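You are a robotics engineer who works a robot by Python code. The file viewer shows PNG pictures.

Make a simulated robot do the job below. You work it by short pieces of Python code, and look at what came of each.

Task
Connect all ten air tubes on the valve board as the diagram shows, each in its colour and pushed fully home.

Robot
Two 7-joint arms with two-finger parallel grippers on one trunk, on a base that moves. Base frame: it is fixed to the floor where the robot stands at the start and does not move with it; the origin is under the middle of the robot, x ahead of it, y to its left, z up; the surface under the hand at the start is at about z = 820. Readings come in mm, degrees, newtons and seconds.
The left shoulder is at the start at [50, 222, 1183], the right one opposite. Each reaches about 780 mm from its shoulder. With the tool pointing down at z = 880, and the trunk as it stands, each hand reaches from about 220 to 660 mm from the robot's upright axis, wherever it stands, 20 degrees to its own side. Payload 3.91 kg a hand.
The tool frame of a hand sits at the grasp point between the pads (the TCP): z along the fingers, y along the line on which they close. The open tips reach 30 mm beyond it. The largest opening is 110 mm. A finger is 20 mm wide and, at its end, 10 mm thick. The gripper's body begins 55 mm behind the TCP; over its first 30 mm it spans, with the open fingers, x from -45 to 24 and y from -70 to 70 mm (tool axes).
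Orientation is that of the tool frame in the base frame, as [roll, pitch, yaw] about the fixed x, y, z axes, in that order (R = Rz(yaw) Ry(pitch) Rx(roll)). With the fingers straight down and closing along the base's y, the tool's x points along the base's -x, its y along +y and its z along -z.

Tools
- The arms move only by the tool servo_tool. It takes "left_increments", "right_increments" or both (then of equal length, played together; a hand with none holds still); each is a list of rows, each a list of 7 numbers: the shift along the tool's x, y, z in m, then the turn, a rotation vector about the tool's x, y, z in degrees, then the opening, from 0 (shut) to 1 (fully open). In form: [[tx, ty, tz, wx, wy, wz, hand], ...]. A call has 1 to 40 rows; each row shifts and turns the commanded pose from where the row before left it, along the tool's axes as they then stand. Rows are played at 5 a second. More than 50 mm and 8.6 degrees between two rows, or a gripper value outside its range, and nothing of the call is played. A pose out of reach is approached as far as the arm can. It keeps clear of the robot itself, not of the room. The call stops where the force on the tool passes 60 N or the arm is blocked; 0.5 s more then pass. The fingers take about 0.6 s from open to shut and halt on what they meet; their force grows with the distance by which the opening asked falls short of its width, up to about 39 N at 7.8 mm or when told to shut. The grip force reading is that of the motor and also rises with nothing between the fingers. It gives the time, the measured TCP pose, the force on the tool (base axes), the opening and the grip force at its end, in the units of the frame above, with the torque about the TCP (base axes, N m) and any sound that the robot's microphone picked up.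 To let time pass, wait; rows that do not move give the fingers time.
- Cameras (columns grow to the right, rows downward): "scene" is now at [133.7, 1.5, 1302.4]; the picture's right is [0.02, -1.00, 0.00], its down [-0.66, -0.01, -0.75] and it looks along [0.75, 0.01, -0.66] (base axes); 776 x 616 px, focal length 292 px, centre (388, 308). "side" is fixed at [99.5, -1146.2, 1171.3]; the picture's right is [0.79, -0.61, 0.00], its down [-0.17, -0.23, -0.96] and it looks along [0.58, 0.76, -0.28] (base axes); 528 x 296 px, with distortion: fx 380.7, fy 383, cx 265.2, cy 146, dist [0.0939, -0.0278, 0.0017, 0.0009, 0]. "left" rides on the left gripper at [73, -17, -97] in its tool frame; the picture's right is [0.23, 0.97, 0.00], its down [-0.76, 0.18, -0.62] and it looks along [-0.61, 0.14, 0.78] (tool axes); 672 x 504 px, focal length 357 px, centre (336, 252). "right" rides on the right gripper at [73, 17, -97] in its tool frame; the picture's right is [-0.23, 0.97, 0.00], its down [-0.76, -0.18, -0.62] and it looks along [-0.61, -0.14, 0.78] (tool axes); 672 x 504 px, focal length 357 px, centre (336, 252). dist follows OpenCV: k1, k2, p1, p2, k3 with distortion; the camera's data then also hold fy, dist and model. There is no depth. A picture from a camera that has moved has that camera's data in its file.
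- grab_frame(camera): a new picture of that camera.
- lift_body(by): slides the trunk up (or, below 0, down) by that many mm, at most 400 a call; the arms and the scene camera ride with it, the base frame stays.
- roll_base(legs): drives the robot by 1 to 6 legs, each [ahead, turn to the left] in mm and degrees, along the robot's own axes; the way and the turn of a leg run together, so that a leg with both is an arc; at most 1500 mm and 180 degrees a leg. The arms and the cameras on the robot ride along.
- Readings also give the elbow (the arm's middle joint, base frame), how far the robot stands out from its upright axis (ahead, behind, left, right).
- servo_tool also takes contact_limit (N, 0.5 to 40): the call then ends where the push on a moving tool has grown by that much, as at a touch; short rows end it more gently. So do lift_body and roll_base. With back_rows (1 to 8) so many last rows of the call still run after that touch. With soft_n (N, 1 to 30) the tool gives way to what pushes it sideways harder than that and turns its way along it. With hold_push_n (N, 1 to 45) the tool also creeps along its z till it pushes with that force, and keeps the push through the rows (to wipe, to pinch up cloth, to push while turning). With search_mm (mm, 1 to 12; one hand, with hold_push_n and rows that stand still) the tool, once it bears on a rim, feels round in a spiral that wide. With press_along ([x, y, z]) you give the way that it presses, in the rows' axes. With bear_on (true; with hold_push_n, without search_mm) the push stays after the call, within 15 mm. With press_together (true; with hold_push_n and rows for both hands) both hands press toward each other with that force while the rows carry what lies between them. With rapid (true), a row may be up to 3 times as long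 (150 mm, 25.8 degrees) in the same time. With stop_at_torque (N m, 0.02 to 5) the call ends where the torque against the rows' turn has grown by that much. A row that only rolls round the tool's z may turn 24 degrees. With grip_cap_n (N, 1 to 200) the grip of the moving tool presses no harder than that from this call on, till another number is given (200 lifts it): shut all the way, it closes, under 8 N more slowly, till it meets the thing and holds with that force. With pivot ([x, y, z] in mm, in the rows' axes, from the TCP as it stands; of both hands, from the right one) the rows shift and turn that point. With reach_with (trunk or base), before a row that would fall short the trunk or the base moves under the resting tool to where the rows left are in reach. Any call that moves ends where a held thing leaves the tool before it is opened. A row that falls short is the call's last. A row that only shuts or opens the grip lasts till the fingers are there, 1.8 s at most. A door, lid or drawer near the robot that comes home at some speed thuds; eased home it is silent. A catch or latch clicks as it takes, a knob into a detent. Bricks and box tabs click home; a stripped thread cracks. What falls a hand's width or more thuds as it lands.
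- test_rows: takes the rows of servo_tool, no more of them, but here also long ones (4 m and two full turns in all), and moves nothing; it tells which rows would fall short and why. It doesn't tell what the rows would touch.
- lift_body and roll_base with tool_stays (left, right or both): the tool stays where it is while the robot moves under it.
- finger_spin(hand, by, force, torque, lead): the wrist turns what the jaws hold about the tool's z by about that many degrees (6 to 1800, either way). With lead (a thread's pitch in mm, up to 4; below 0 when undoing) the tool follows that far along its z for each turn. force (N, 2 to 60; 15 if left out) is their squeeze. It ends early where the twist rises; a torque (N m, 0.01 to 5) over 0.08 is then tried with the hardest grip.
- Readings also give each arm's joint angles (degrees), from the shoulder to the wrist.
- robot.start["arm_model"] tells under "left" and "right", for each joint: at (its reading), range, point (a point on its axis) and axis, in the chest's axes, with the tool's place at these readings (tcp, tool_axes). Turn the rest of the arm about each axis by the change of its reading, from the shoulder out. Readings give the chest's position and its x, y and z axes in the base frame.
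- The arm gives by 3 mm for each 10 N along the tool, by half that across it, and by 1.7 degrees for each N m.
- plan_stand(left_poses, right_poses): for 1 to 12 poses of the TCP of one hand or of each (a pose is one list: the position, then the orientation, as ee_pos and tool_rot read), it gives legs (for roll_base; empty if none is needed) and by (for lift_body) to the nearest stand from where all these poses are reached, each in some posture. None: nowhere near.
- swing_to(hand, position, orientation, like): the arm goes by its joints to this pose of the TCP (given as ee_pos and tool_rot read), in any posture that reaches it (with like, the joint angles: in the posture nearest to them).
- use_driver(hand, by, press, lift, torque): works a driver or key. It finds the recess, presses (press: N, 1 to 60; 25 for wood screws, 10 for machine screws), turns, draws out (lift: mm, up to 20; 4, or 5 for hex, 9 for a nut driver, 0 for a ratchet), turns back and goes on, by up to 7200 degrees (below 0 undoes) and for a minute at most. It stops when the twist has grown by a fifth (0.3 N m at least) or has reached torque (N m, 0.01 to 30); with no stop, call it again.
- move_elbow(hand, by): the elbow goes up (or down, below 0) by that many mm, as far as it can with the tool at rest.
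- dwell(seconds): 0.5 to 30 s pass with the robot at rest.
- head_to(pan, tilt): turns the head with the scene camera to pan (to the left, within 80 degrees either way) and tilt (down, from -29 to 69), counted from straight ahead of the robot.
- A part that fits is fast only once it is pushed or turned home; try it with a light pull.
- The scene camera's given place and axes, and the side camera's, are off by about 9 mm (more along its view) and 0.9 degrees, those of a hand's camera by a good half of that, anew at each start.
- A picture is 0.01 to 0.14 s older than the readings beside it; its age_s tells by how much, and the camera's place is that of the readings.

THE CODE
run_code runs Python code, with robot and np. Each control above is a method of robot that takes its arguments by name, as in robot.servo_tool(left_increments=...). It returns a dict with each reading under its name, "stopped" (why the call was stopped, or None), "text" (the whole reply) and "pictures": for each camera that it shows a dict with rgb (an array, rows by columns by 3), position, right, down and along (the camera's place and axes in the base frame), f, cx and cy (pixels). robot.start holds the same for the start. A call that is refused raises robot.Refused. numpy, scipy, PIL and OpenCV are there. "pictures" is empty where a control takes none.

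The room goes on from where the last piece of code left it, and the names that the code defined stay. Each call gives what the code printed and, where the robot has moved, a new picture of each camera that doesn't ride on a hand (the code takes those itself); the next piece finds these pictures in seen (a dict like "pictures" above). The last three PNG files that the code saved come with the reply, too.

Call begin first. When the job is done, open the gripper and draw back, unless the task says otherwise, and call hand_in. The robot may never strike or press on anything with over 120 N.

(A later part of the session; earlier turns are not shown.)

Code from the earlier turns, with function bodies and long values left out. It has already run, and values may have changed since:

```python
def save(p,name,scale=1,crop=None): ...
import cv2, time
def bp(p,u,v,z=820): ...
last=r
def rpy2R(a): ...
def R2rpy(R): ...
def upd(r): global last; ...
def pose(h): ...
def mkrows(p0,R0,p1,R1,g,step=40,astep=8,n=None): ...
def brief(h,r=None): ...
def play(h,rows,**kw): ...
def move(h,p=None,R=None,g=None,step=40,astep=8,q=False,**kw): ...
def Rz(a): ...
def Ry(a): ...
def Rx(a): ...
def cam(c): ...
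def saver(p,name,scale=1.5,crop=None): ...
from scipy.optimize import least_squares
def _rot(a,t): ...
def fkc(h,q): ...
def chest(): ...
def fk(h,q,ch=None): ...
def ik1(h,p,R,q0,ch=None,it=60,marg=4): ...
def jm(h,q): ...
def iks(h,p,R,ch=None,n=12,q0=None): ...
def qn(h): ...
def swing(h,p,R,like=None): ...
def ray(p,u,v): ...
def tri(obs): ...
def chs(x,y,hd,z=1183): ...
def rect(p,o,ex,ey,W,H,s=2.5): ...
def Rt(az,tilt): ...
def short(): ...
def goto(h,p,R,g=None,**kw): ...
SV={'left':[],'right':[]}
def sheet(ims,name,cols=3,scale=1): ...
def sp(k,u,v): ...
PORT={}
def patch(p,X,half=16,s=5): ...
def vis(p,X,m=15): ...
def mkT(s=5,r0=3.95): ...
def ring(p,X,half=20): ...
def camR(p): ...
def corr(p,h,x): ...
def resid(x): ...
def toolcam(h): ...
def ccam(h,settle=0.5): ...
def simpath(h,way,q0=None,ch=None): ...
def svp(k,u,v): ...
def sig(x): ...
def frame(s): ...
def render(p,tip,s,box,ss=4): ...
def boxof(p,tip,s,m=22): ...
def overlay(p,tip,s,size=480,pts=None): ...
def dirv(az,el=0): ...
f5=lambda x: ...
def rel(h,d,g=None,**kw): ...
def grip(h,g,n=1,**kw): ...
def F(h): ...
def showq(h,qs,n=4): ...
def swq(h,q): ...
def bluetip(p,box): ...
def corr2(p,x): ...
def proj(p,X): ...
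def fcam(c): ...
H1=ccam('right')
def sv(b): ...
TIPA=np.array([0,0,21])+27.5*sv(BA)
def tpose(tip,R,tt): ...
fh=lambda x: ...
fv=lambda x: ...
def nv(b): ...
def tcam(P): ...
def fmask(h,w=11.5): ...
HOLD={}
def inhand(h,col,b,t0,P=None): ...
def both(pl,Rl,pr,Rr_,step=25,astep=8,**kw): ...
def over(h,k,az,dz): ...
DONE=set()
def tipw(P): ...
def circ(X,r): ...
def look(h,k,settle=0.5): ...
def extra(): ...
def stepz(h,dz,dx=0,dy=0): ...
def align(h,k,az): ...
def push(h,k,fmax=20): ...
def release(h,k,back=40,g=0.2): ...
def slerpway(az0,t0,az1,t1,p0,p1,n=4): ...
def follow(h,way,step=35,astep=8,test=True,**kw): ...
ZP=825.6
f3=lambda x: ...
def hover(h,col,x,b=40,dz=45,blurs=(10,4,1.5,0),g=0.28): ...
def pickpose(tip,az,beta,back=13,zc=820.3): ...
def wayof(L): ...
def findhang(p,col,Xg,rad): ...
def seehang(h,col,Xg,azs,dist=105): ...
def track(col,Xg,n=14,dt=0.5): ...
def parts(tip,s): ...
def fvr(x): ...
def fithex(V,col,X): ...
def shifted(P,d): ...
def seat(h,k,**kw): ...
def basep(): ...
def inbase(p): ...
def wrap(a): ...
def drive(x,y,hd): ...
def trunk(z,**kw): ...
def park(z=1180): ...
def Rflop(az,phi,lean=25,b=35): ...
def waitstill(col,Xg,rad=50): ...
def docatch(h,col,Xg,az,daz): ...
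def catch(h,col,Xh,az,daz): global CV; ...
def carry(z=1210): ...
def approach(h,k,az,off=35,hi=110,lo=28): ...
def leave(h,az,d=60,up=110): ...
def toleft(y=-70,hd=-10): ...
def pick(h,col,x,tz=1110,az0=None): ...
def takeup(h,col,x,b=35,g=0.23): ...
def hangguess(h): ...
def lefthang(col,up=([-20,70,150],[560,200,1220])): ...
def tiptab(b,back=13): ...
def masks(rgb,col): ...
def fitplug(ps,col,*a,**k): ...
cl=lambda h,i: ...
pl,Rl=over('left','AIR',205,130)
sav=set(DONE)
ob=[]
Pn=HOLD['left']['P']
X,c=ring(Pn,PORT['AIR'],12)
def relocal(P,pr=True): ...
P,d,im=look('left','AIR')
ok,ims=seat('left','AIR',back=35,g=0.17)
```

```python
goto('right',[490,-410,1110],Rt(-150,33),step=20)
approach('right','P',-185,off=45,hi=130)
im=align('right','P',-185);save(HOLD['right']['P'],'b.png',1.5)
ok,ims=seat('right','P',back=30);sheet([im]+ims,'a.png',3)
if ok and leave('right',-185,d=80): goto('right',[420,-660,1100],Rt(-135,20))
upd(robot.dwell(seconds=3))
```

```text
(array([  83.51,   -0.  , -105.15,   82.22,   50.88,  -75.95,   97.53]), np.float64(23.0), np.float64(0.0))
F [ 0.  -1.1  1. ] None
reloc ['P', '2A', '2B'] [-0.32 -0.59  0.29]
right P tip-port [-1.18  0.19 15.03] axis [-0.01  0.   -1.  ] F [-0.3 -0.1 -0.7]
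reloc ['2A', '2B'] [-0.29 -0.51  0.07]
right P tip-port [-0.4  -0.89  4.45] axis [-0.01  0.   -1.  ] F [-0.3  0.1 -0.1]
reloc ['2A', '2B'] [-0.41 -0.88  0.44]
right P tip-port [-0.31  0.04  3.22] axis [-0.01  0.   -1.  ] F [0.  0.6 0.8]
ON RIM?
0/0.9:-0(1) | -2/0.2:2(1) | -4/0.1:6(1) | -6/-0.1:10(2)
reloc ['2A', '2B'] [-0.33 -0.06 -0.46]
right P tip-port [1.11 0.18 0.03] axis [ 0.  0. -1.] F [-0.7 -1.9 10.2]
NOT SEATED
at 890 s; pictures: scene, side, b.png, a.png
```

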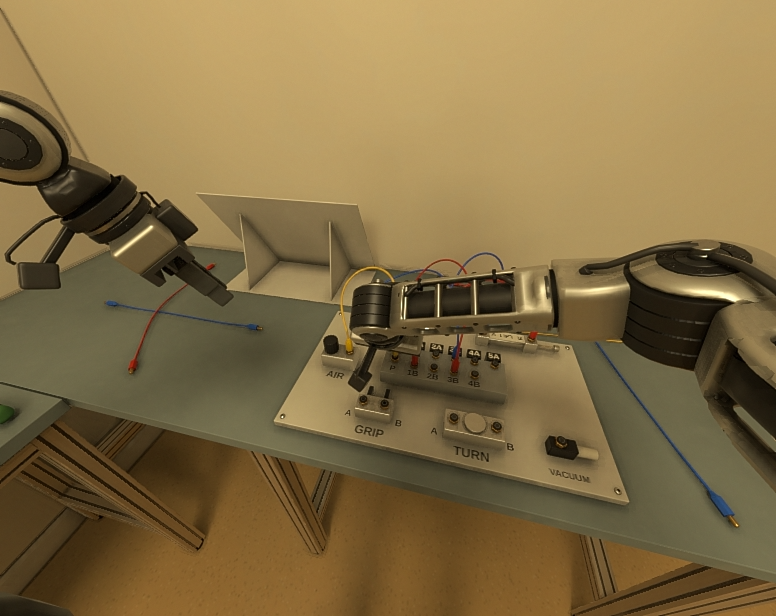

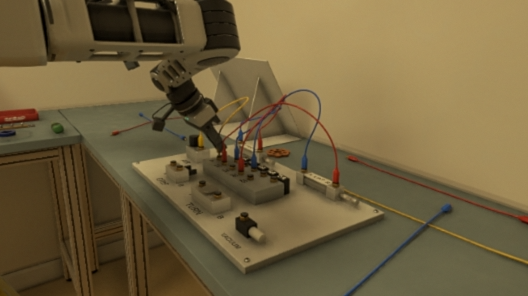

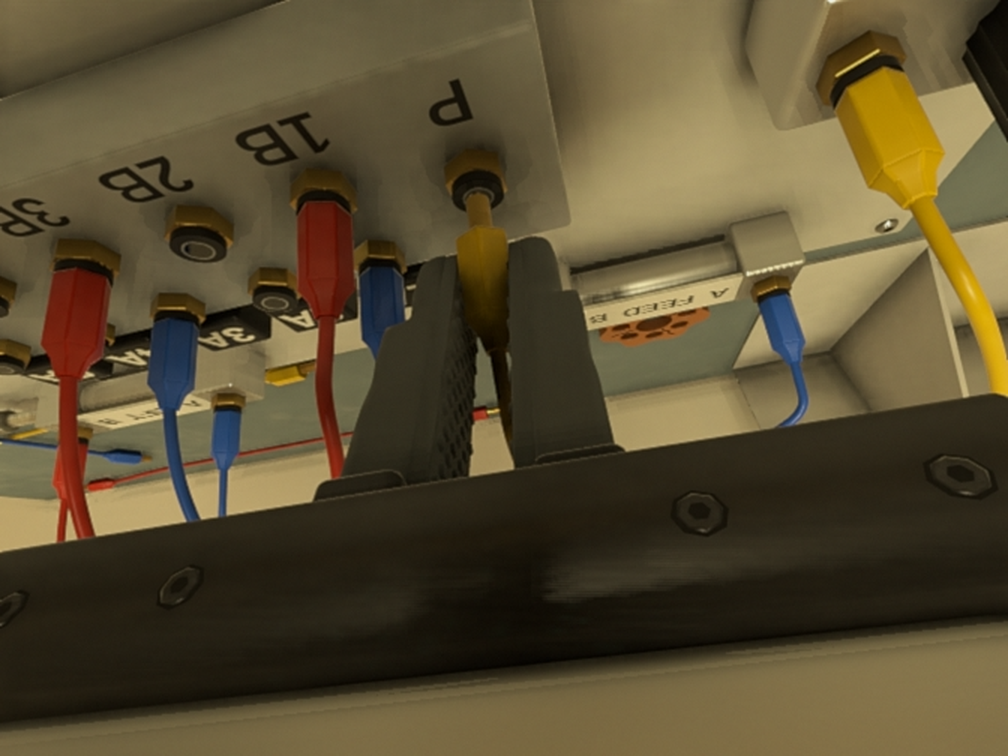

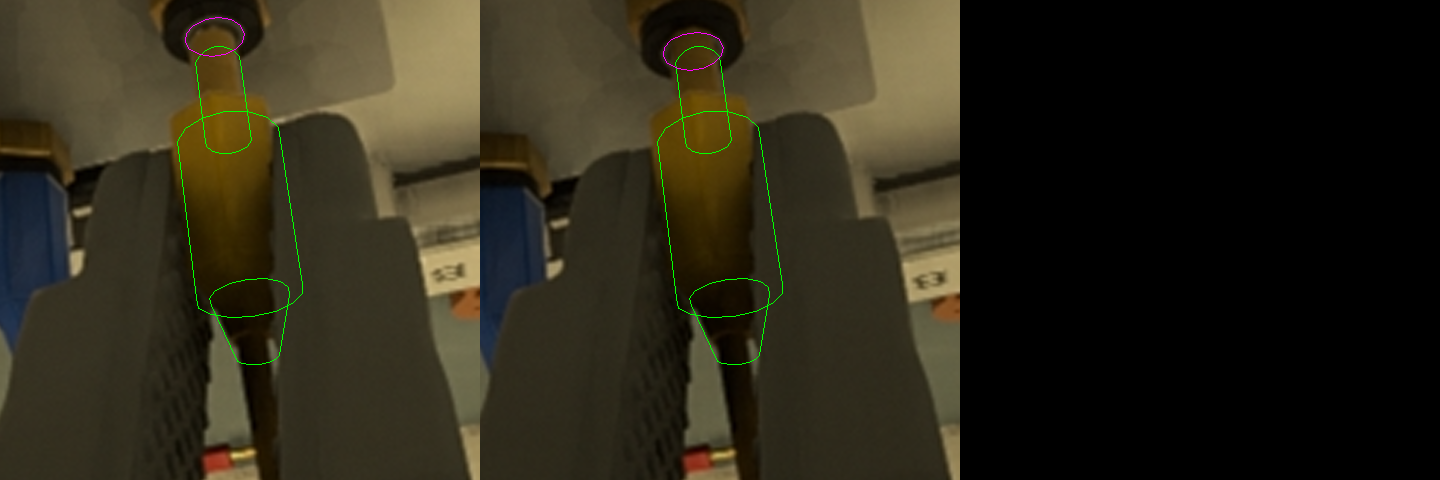

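```python
def zoom(P,X,hw=40,size=600,g=0.55):
    c=proj(P,X);k=size/(2*hw);M=np.array([[k,0,size/2-k*c[0]],[0,k,size/2-k*c[1]]]);im=cv2.warpAffine(P['rgb'],M,(size,size),flags=cv2.INTER_CUBIC)
    return (255*(im/255.)**g).astype(np.uint8)
Pc=relocal(ccam('right',0));brief('right');z1=zoom(Pc,PORT['P'])
stepz('right',5);Pd=relocal(ccam('right',0));z2=zoom(Pd,PORT['P']);brief('right');print(tipw(Pd)-PORT['P'])
stepz('right',10);Pe=relocal(ccam('right'));z3=zoom(Pe,tipw(Pe));print(tipw(Pe)-PORT['P'])
sheet([z1,z2,z3],'a.png',3,0.9)
```

```text
reloc ['2A', '2B'] [-0.98 -0.58 -0.68]
right t 889.8 pos [560.9, -362.3, 915.9] rot [179.8, 33.4, 174.9] F [3.0, -1.5, 2.5] w 11.0 gf 39.2 
reloc ['2A', '2B'] [-1.18 -1.32 -0.06]
right t 890.5 pos [559.5, -361.2, 920.2] rot [180.0, 33.0, 175.1] F [1.0, -0.3, 0.7] w 11.0 gf 38.3 
[ 1.61 -0.07 -0.21]
reloc ['P', '2A', '2B'] [ 0.55 -0.98  0.93]
[-0.41  0.62 10.42]
at 892 s; pictures: scene, side, a.png
```

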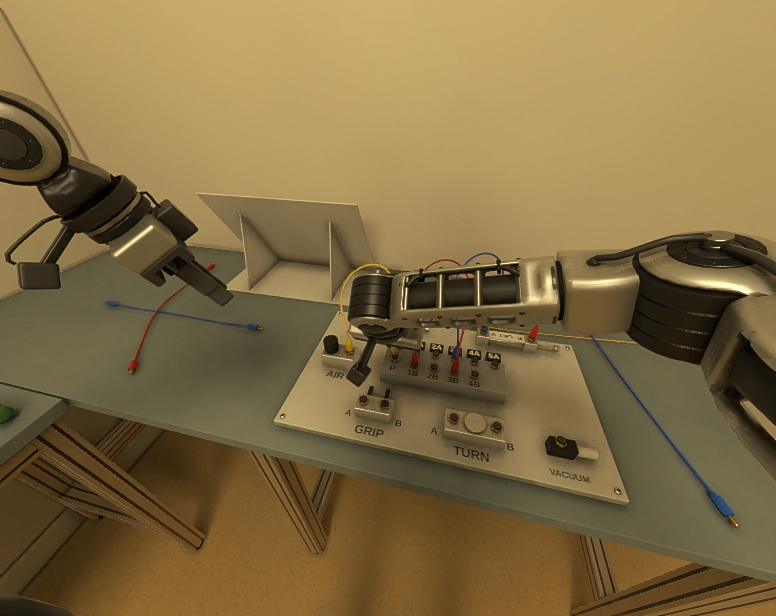

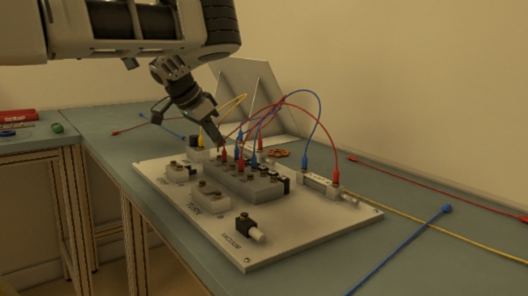

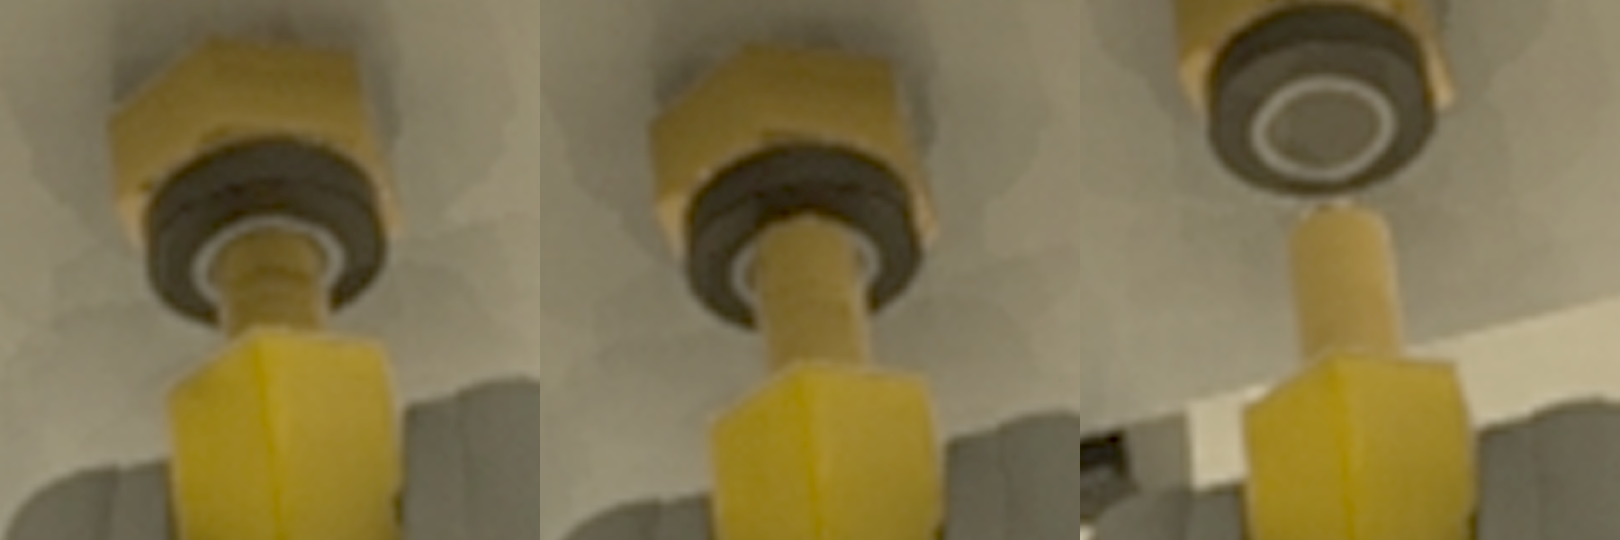

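```python
def refit(h,P=None):
    P=P or ccam(h,0);tc=tcam(P);H=HOLD[h];b=H['b'];t0=H['tip'].copy();f=lambda x:(t0+x[0]*nv(b)+[0,x[1],0],sv(b))
    x,sc=fitplug([tc],H['col'],f,[0,0],[2.5,1],blurs=(2,0),W=[fmask(h)],wb=0.5)
    print(h,'refit n,y',x,sc,'width',last[h+'_gripper_width'])
    if abs(x[0])>1.0 and abs(x[0])<7:H['tip']=f(x)[0]
    return overlay(tc,*f(x))
stepz('right',25);im0=refit('right')
im=align('right','P',-185);sheet([im0,im],'a.png',2,1.3)
```

```text
right refit n,y [3.75 0.12] 0.2 width 11.0
reloc ['P', '2A', '2B'] [-0.57 -1.12 -0.42]
right P tip-port [-1.49 -0.72 14.63] axis [ 0.01 -0.01 -1.  ] F [0.4 0.2 0.4]
reloc ['P', '2A', '2B'] [-0.2  -1.62  0.47]
right P tip-port [ 0.4  -0.05  3.74] axis [ 0.01 -0.   -1.  ] F [-1.   0.5  0.5]
at 895 s; pictures: scene, side, a.png
```

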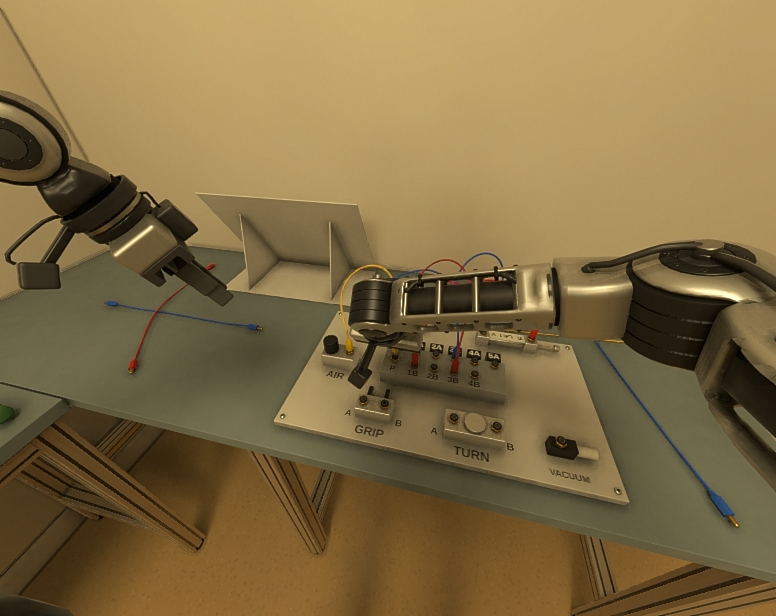

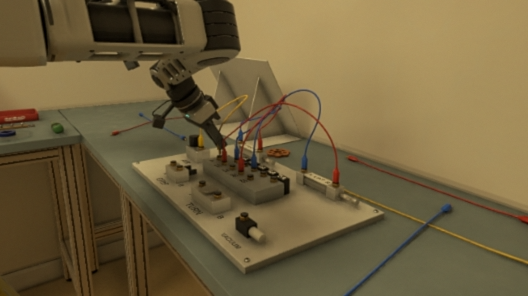

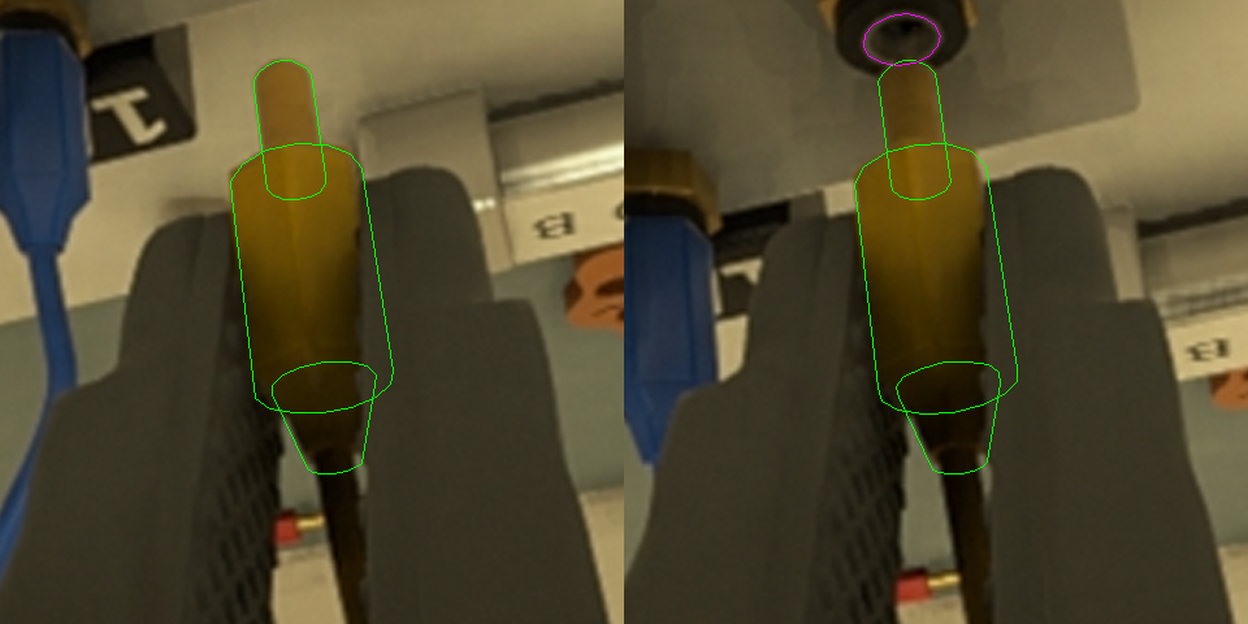

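```python
ok,ims=seat('right','P',back=30);sheet(ims,'a.png',2,1.3)
if ok and leave('right',-185,d=80): goto('right',[420,-660,1100],Rt(-135,20))
upd(robot.dwell(seconds=3))
```

```text
1/0.6:-0(0) | -1/-0.3:2(0) | -3/-2.5:3(2) | -5/-4.2:4(2) | -7/-6.6:4(3) | -9/-7.4:6(3) | -11/-6.1:8(2) | -13/-8.6:11(4) | -15/-11.2:10(4) | -17/-12.9:10(3) heard: snap | -19/-12.9:15(4) | -21/-12.9:17(5) | -23/-12.9:22(5)
reloc ['2A', '2B'] [-1.18 -1.09 -0.48]
right P tip-port [ -0.71   0.53 -12.39] axis [ 0.01 -0.01 -1.  ] F [-4.1 -2.9 22.1]
pull [4.0, 2.7, 0.2, -2.5] rose 0.1 []
right t 911.3 pos [545.1, -359.1, 932.6] rot [-179.7, 34.0, 175.2] F [0.1, -0.1, -0.7] w 22.0 gf 0.0 
reloc ['2A', '2B'] [-0.17 -0.94  0.73]
right t 919.1 pos [466.0, -353.1, 1058.5] rot [-179.7, 34.0, 175.2] F [-0.3, 0.0, 0.0] w 22.0 gf 0.1
at 924 s; pictures: scene, side, a.png
```

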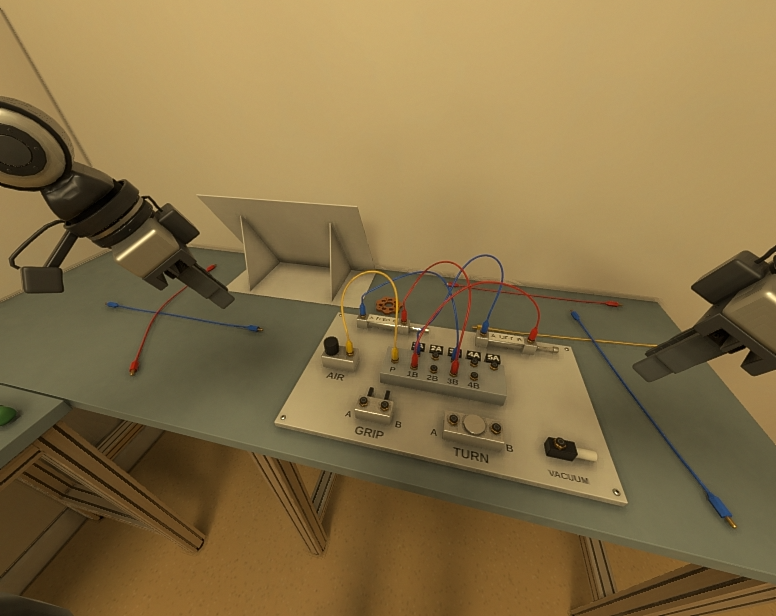

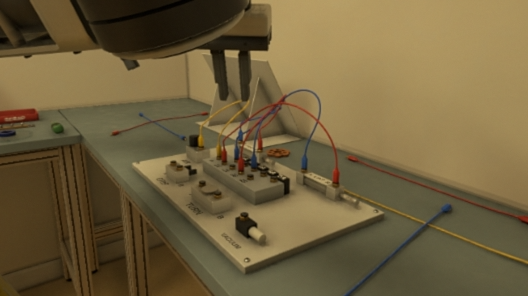

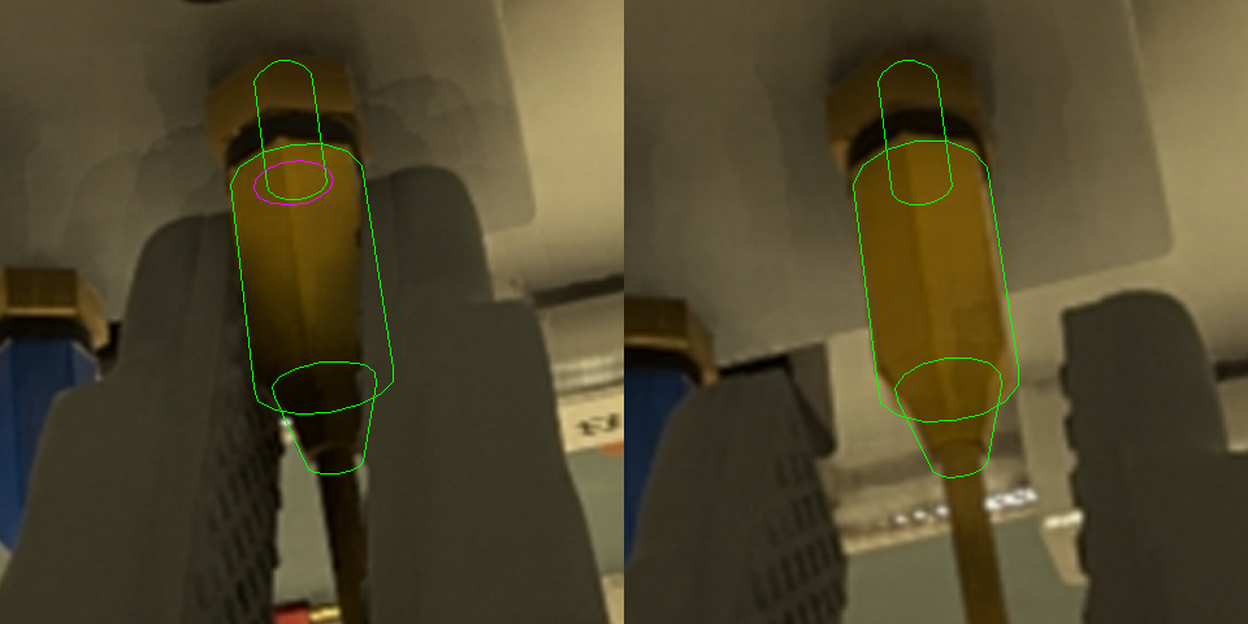

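```python
_al=align
def align(h,k,az):
    refit(h);return _al(h,k,az)
park(1160);trunk(1210);upd(robot.head_to(pan=-75,tilt=25));save(cam('scene'),'a.png')
drive(90,-700,10);upd(robot.head_to(pan=-25,tilt=42));Sc=fcam('scene');save(Sc,'b.png',2)
```

```text
base [  93.3 -699.2   10.3] None
at 941 s; pictures: scene, side, a.png, b.png
```

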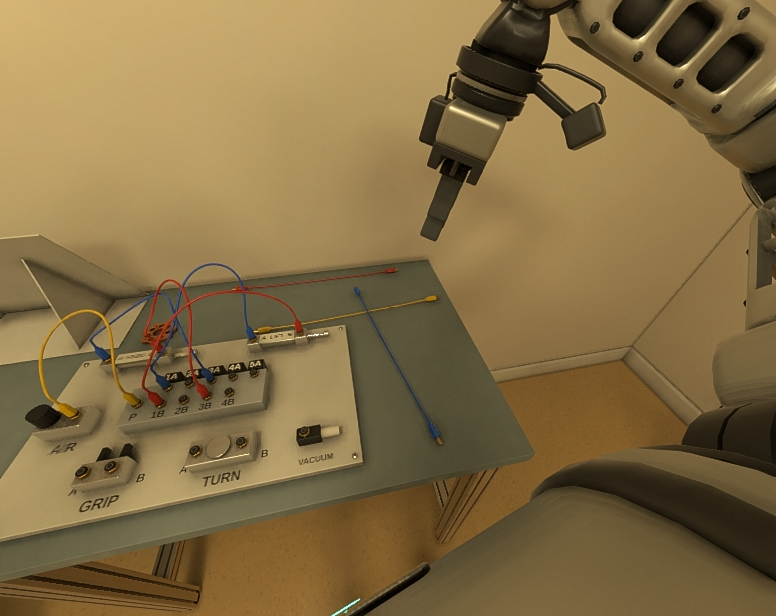

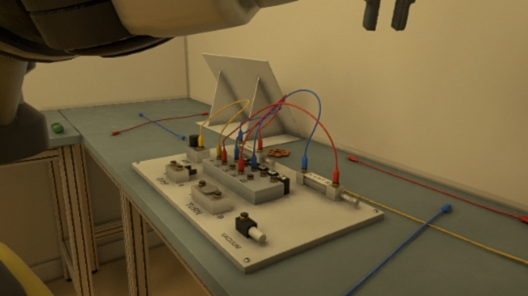

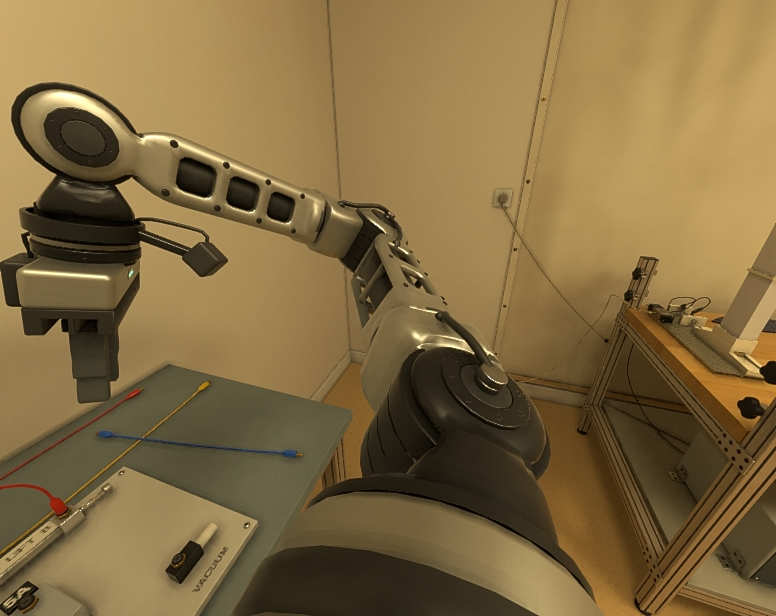

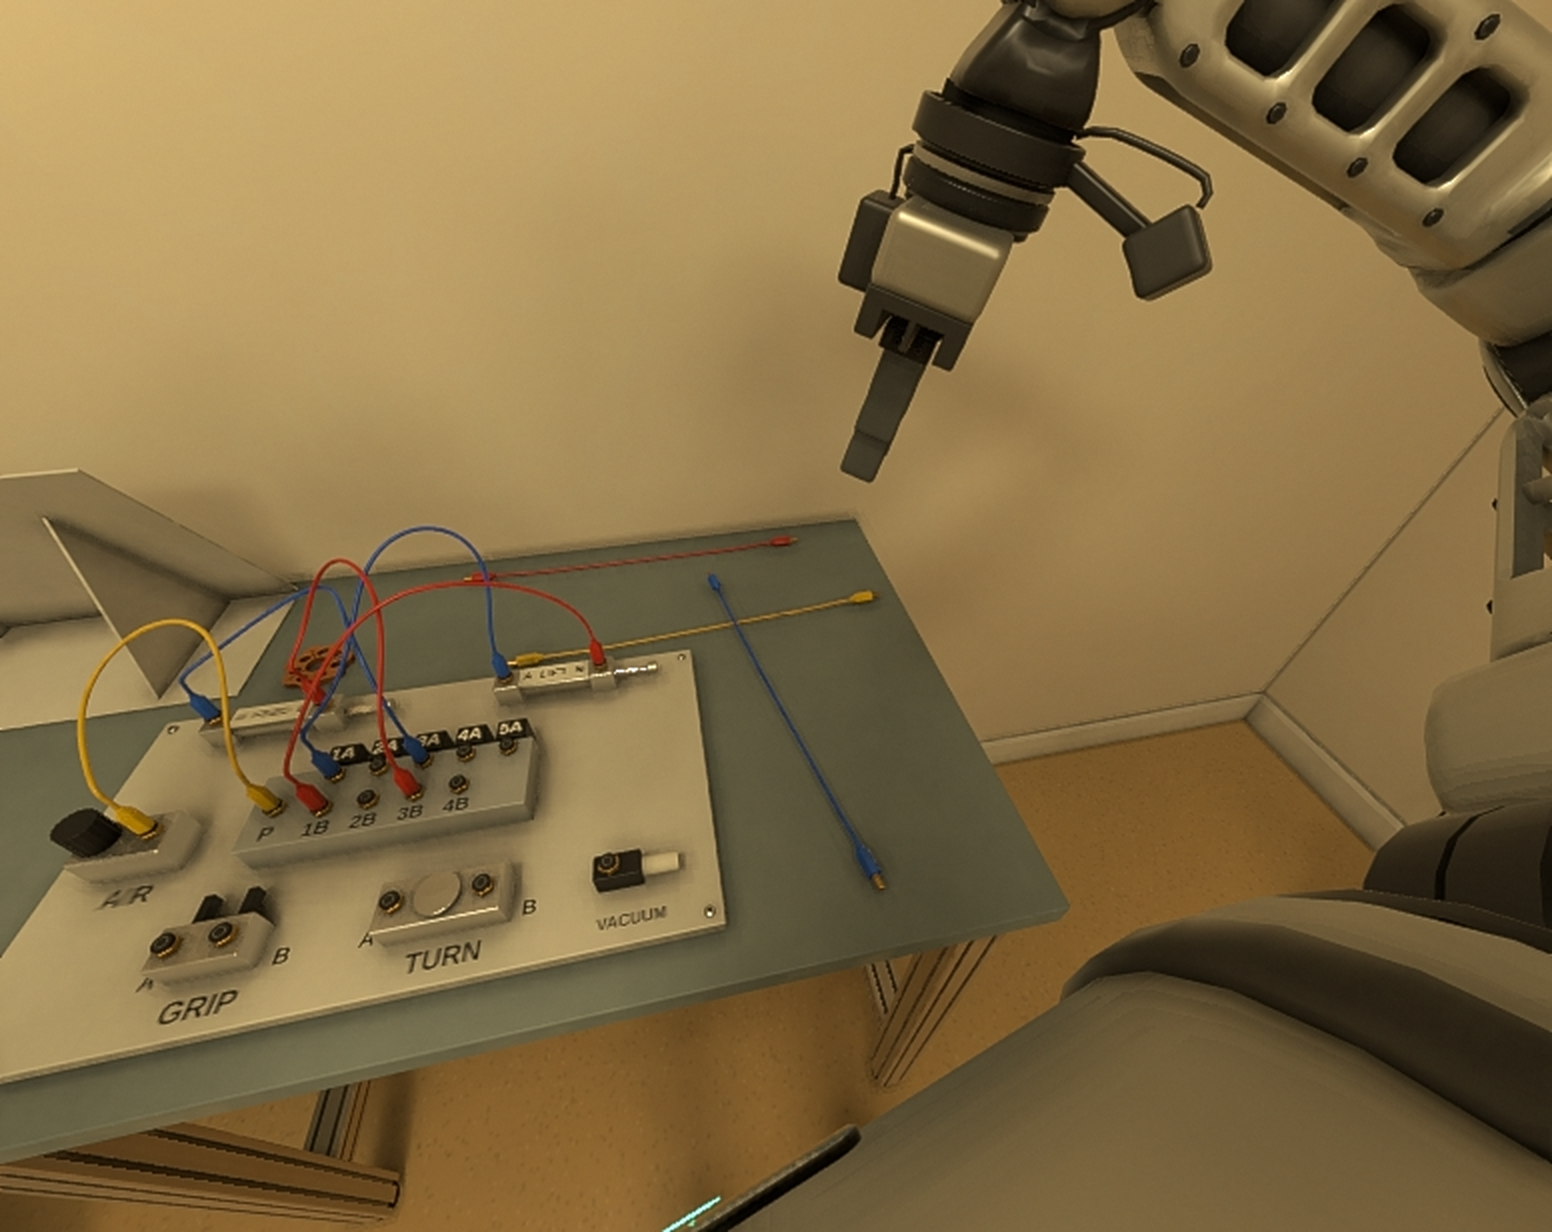

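```python
for n,(u,v) in dict(bfar=(708,572),bfar2=(722,598),bnear=(884,889),ytip=(879,595),y2=(835,603),rtip=(799,540),r2=(760,544),rl=(463,580),yl=(508,663),corner=(856,519),cornerF=(1068,908)).items(): print(n,bp(Sc,u/2,v/2,ZP))
x=np.array([866,-790,13.]);p,R=pickpose([x[0],x[1],0],x[2],35)
trunk(1110);p0,R0=pose('right');print(p0,qn('right'))
for mid in([(-60,0),(-10,-35)],[(-70,20),(-20,-20)],[(-90,-20),(-30,-50)]):
    L=[(p0,-125,15),([620,-880,1060],*mid[0]),([740,-840,1000],*mid[1]),(p+[0,0,90],13,-55),(p,13,-55)]
    print(simpath('right',wayof(L)))
print(iks('right',p,R))
```

```text
bfar [ 864.84 -791.87  825.6 ]
bfar2 [ 803.22 -800.87  825.6 ]
bnear [ 386.25 -866.07  825.6 ]
ytip [  756.77 -1009.54   825.6 ]
y2 [ 755.64 -946.01  825.6 ]
rtip [ 909.74 -939.91  825.6 ]
r2 [ 914.09 -879.63  825.6 ]
rl [ 931.31 -455.42  825.6 ]
yl [ 747.3  -530.02  825.6 ]
corner [  943.95 -1044.9    825.6 ]
cornerF [  333.33 -1010.16   825.6 ]
[ 497.5 -860.3 1101. ] [110.4  64.3 -77.2 118.  110.  -97.9  13.5]
(array([  75.72,   32.65,  -96.6 ,   63.73,   33.84,  -31.37, -114.87]), np.float64(12.0), np.float64(0.0))
(array([  75.75,   32.65,  -96.66,   63.73,   33.85,  -31.35, -114.83]), np.float64(13.2), np.float64(0.0))
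(array([  77.94,   32.36, -100.92,   63.73,   34.2 ,  -30.27, -111.7 ]), np.float64(4.9), np.float64(0.0))
[array([  69.89,   32.74,  -85.37,   63.73,   32.46,  -34.14, -122.71]), array([  55.05,   28.14,  -55.23,   63.74,   26.13,  -41.11, -142.78]), array([  78.53,   32.27, -102.06,   63.73, -145.67,   29.96,   69.1 ]), array([  50.87,   25.06,  -45.37,   63.76, -156.68,   43.19,   30.39]), array([  96.81,   21.76, -143.  ,   63.73,   27.73,  -18.99,  -68.81]), array([ 96.31, -19.  , 141.61,  63.7 , -34.47, -25.99,  71.04]), array([ 41.39,  -3.75,   9.16,  63.78,   1.01, -50.18, 168.  ]), array([  43.16,   13.78,  -20.52,   63.73,   14.27,  -47.7 , -168.  ])]
at 943 s; pictures: scene, side
```

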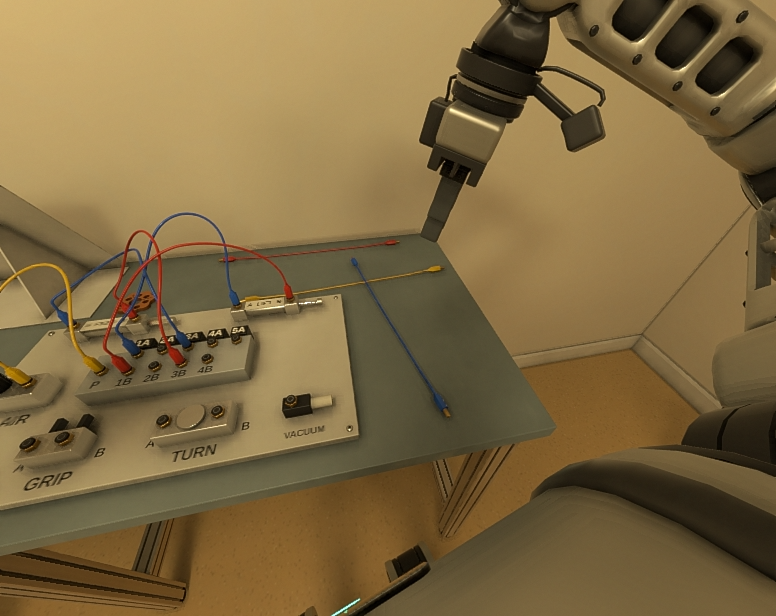

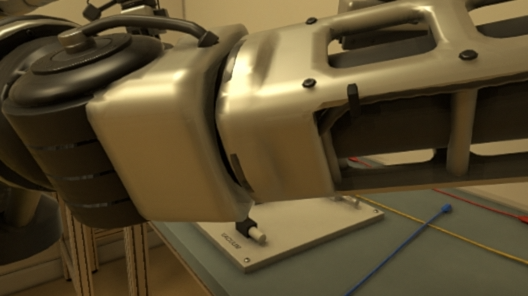

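```python
x=np.array([865,-792,9.]);p,R=pickpose([x[0],x[1],0],x[2],35)
L=[(p0,-125,15),([620,-880,1060],-60,0),([740,-840,1000],-10,-35),(p+[0,0,90],9,-55)]
if follow('right',wayof(L)):
    x,P=hover('right','blue',x,35);im0=overlay(P,*f3(x));im1=P['rgb'][12:492,96:576]
    im=takeup('right','blue',x,g=0.26);sheet([im0,im1,im],'a.png',3);print(qn('right'))
```

```text
plug [ 866.39 -793.17    6.95] 0.54
plug [ 866.85 -792.79    7.03] 0.53
touch True [ 842.08 -797.49  820.7 ]
right t 953.9 pos [823.3, -799.8, 846.2] rot [-179.7, -54.9, 6.8] F [-0.2, 0.6, -0.5] w 12.7 gf 38.9 
right inhand [-0.63  0.9 ] 0.15 tip [ 9.96  0.9  46.99]
[  79.    31.7  -96.8   65.8   33.8  -39.6 -110.2]
at 955 s; pictures: scene, side, a.png
```

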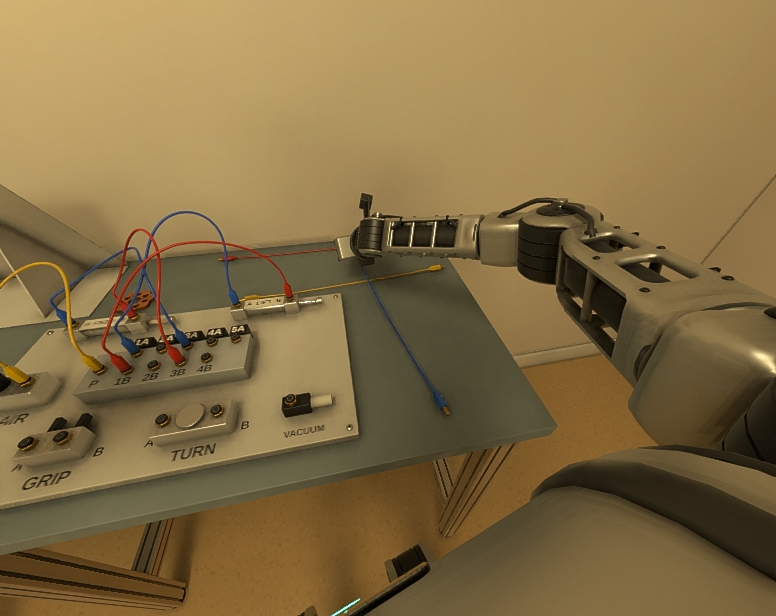

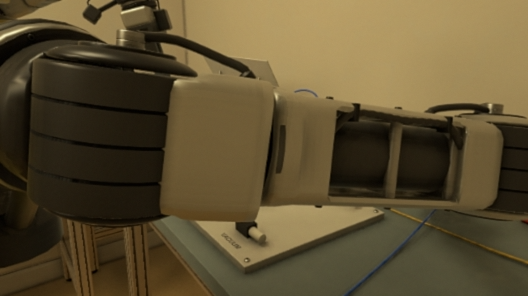

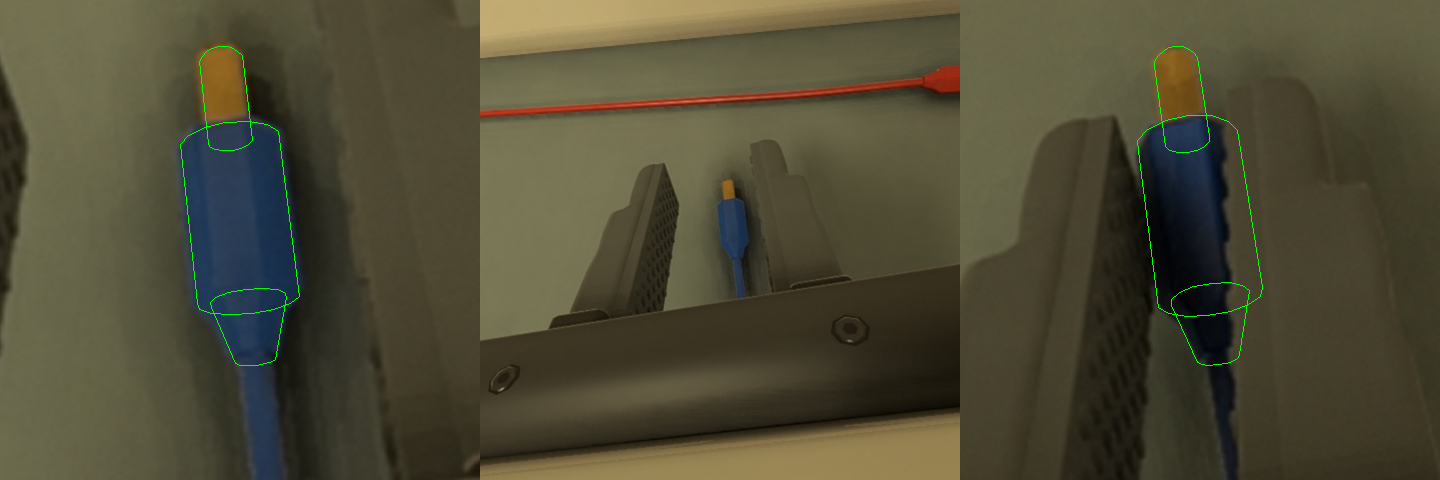

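```python
p,R=pose('right')
ok=follow('right',[(p+[-40,-10,150],R),(np.array([700,-830,1200]),R)],step=18)
trunk(1225);p=pose('right')[0];print(p,qn('right'))
way=wayof([(p,7,-55),([640,-860,1310],-25,-25),([560,-880,1340],-70,5),([510,-870,1370],-108,10)])
print(simpath('right',way))
print(follow('right',way,step=30,astep=6));print(qn('right'))
upd(robot.head_to(pan=-15,tilt=30));upd(robot.dwell(seconds=8));print(hangguess('right'),proj(fcam('scene'),hangguess('right')))
```

```text
[ 698.3 -831.  1313.7] [ 114.9   47.8  -84.9   96.4   66.2  -77.5 -127.1]
(array([ 143.22,   46.9 ,  -99.78,   83.96,  128.85, -112.39,  -15.94]), np.float64(1.0), np.float64(0.0))
True
[ 153.1   44.6 -115.1   84.4  135.  -106.4  -20.5]
[ 530.62 -801.49  967.98] [427.78 419.07]
at 977 s; pictures: scene, side
```

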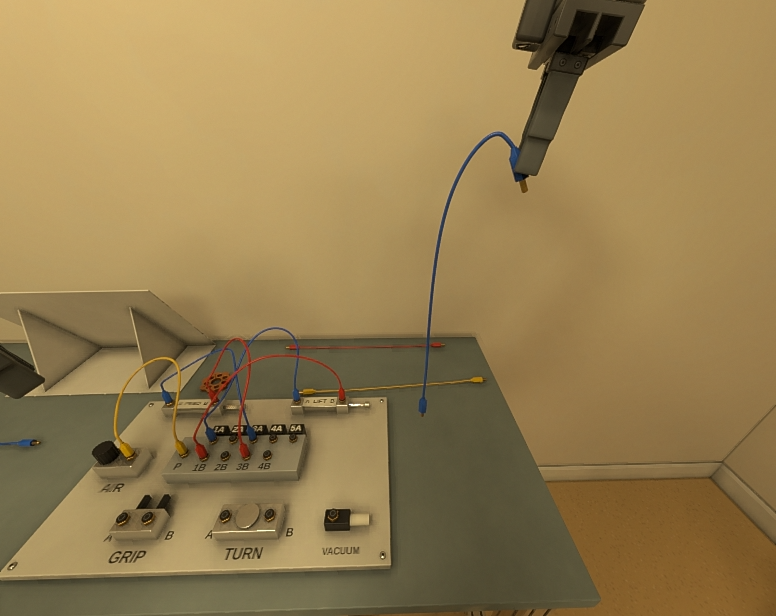

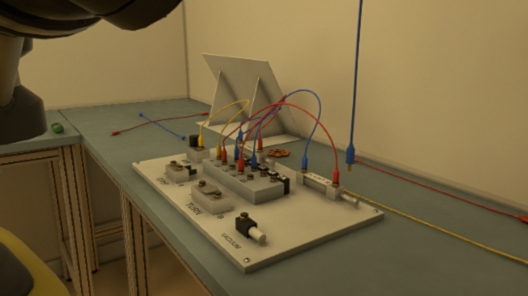

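```python
goto('right',[530,-880,1375],Rt(-85,10),step=10,astep=3);print(qn('right'));upd(robot.dwell(seconds=6))
Xg=waitstill('blue',hangguess('right')+[0,0,5])
print(simpath('left',[(np.array([470,-600,1170]),Rt(130,20)),(tpose(Xg,Rt(135,25),[14,0,95]),Rt(135,25)),(tpose(Xg,Rt(88,35),TIPA),Rt(88,35))]))
goto('left',[470,-600,1170],Rt(135,20))
ims=docatch('left','blue',Xg,88,47)
sheet(ims,'a.png',3)
```

```text
[ 145.8   43.3 -109.3   75.4  132.9 -112.7  -46.9]
still after 2 [ 528.72 -794.66  972.78] [0.5, 0.5] px 425 408 347 153
(array([ 79.87,   3.55, -86.62,  78.87,  97.23, -60.03, -31.96]), np.float64(23.5), np.float64(0.0))
rough [ 527.25 -795.69  973.44] [0.4, 0.4] guess [ 528.72 -794.66  972.78]
hang [ 527.35 -795.96  969.47] 0.45
corner az -144.78454568119315 -> 95.21545431880685 0.47
in fingers [11.96 -0.19 43.5 ] beta 35.9 side 1.1 0.4
left t 1004.0 pos [527.5, -784.7, 1017.4] rot [-179.4, 35.1, 95.6] F [0.4, -0.7, 0.0] w 10.8 gf 39.2 
left inhand [ 0.83 -0.89] 0.22 tip [16.62 -0.89 43.95]
at 1004 s; pictures: scene, side, a.png
```

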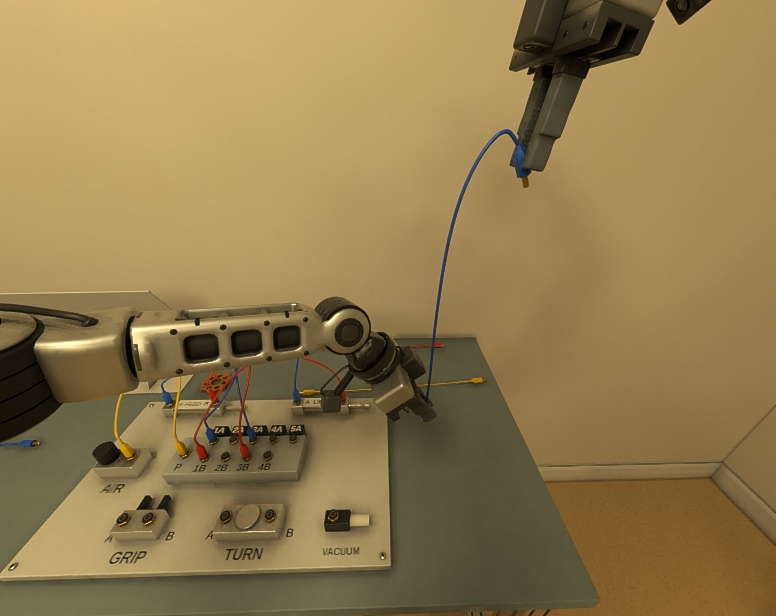

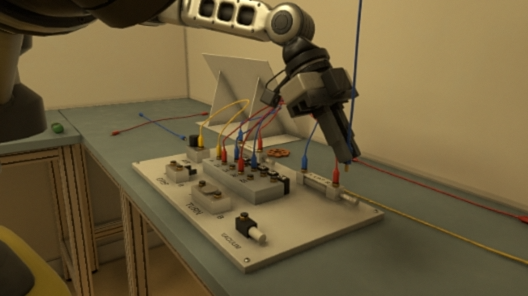

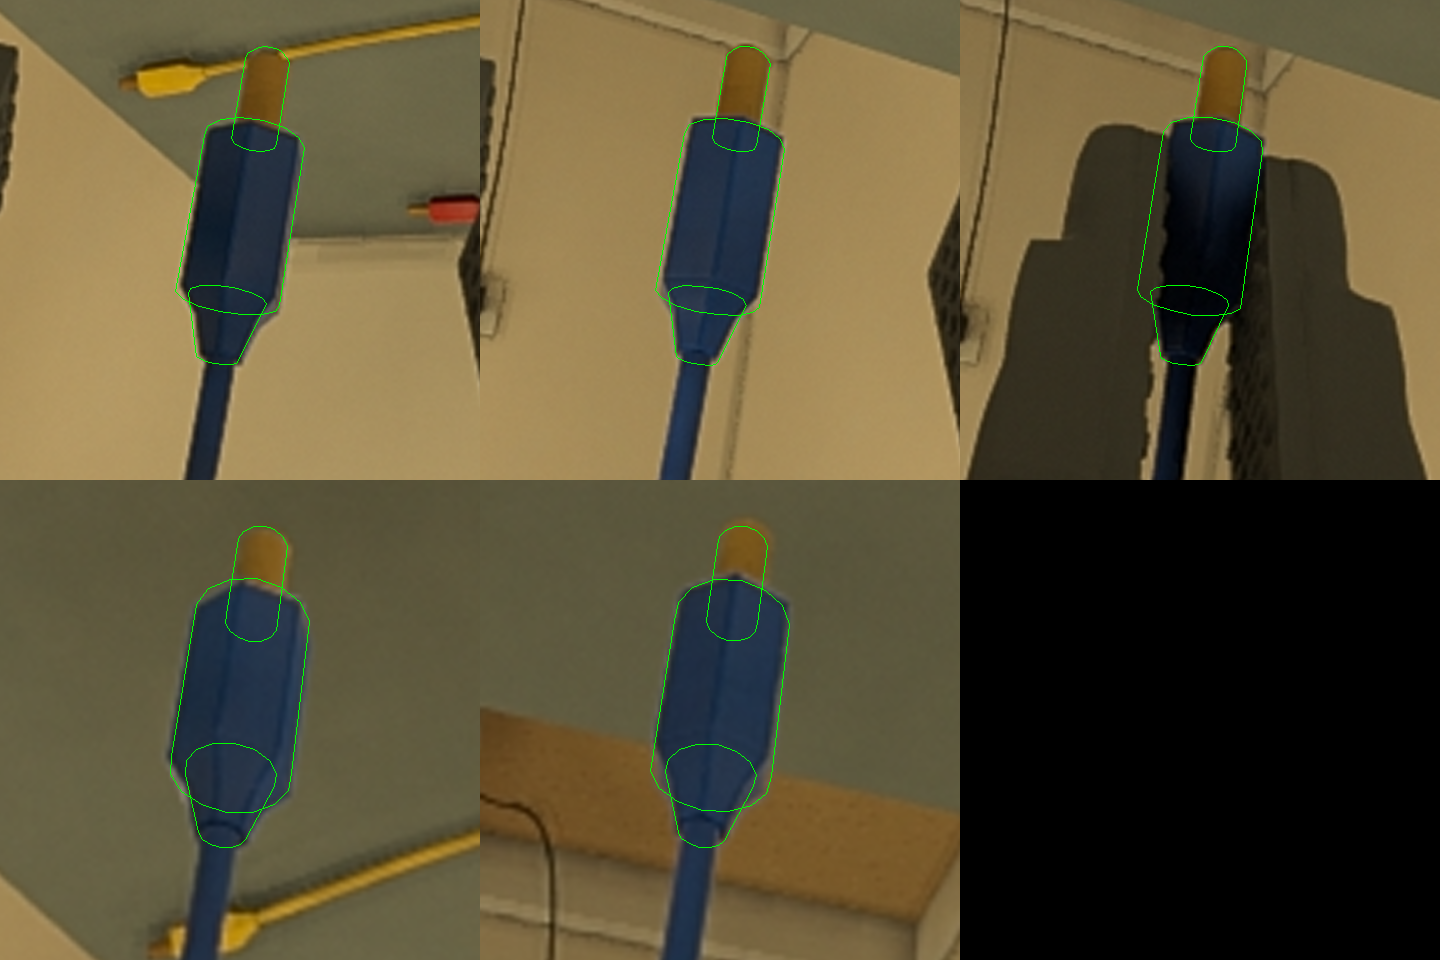

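```python
both([500,-720,1150],Rt(110,35),[510,-880,1290],Rt(-105,30));carry()
im=inhand('right','blue',35,tiptab(35)-0.8*nv(35))
drive(45,-420,0);trunk(1180);upd(robot.head_to(pan=0,tilt=40))
pr,Rr_=over('right','2A',-182,28);a=dirv(-182)
both([440,-270,1130],Rt(130,36),pr+a*85+[0,-10,130],Rt(-165,35))
both([440,-250,1060],Rt(135,36),pr+a*85+[0,0,10],Rr_,step=15)
l1=ccam('right',0)
goto('right',pr,Rr_,step=6,contact_limit=4);brief('right')
l2=ccam('right');sheet([l1,l2],'a.png',2);save(im,'b.png')
```

```text
right inhand [-0.4   1.09] 0.11 tip [ 9.43  1.09 47.64]
base [  42.1 -421.8   -0.3] None
right t 1028.9 pos [572.2, -442.5, 947.2] rot [-179.9, 34.9, 177.9] F [0.6, -0.3, -0.2] w 12.7 gf 39.3
at 1029 s; pictures: scene, side, a.png, b.png
```

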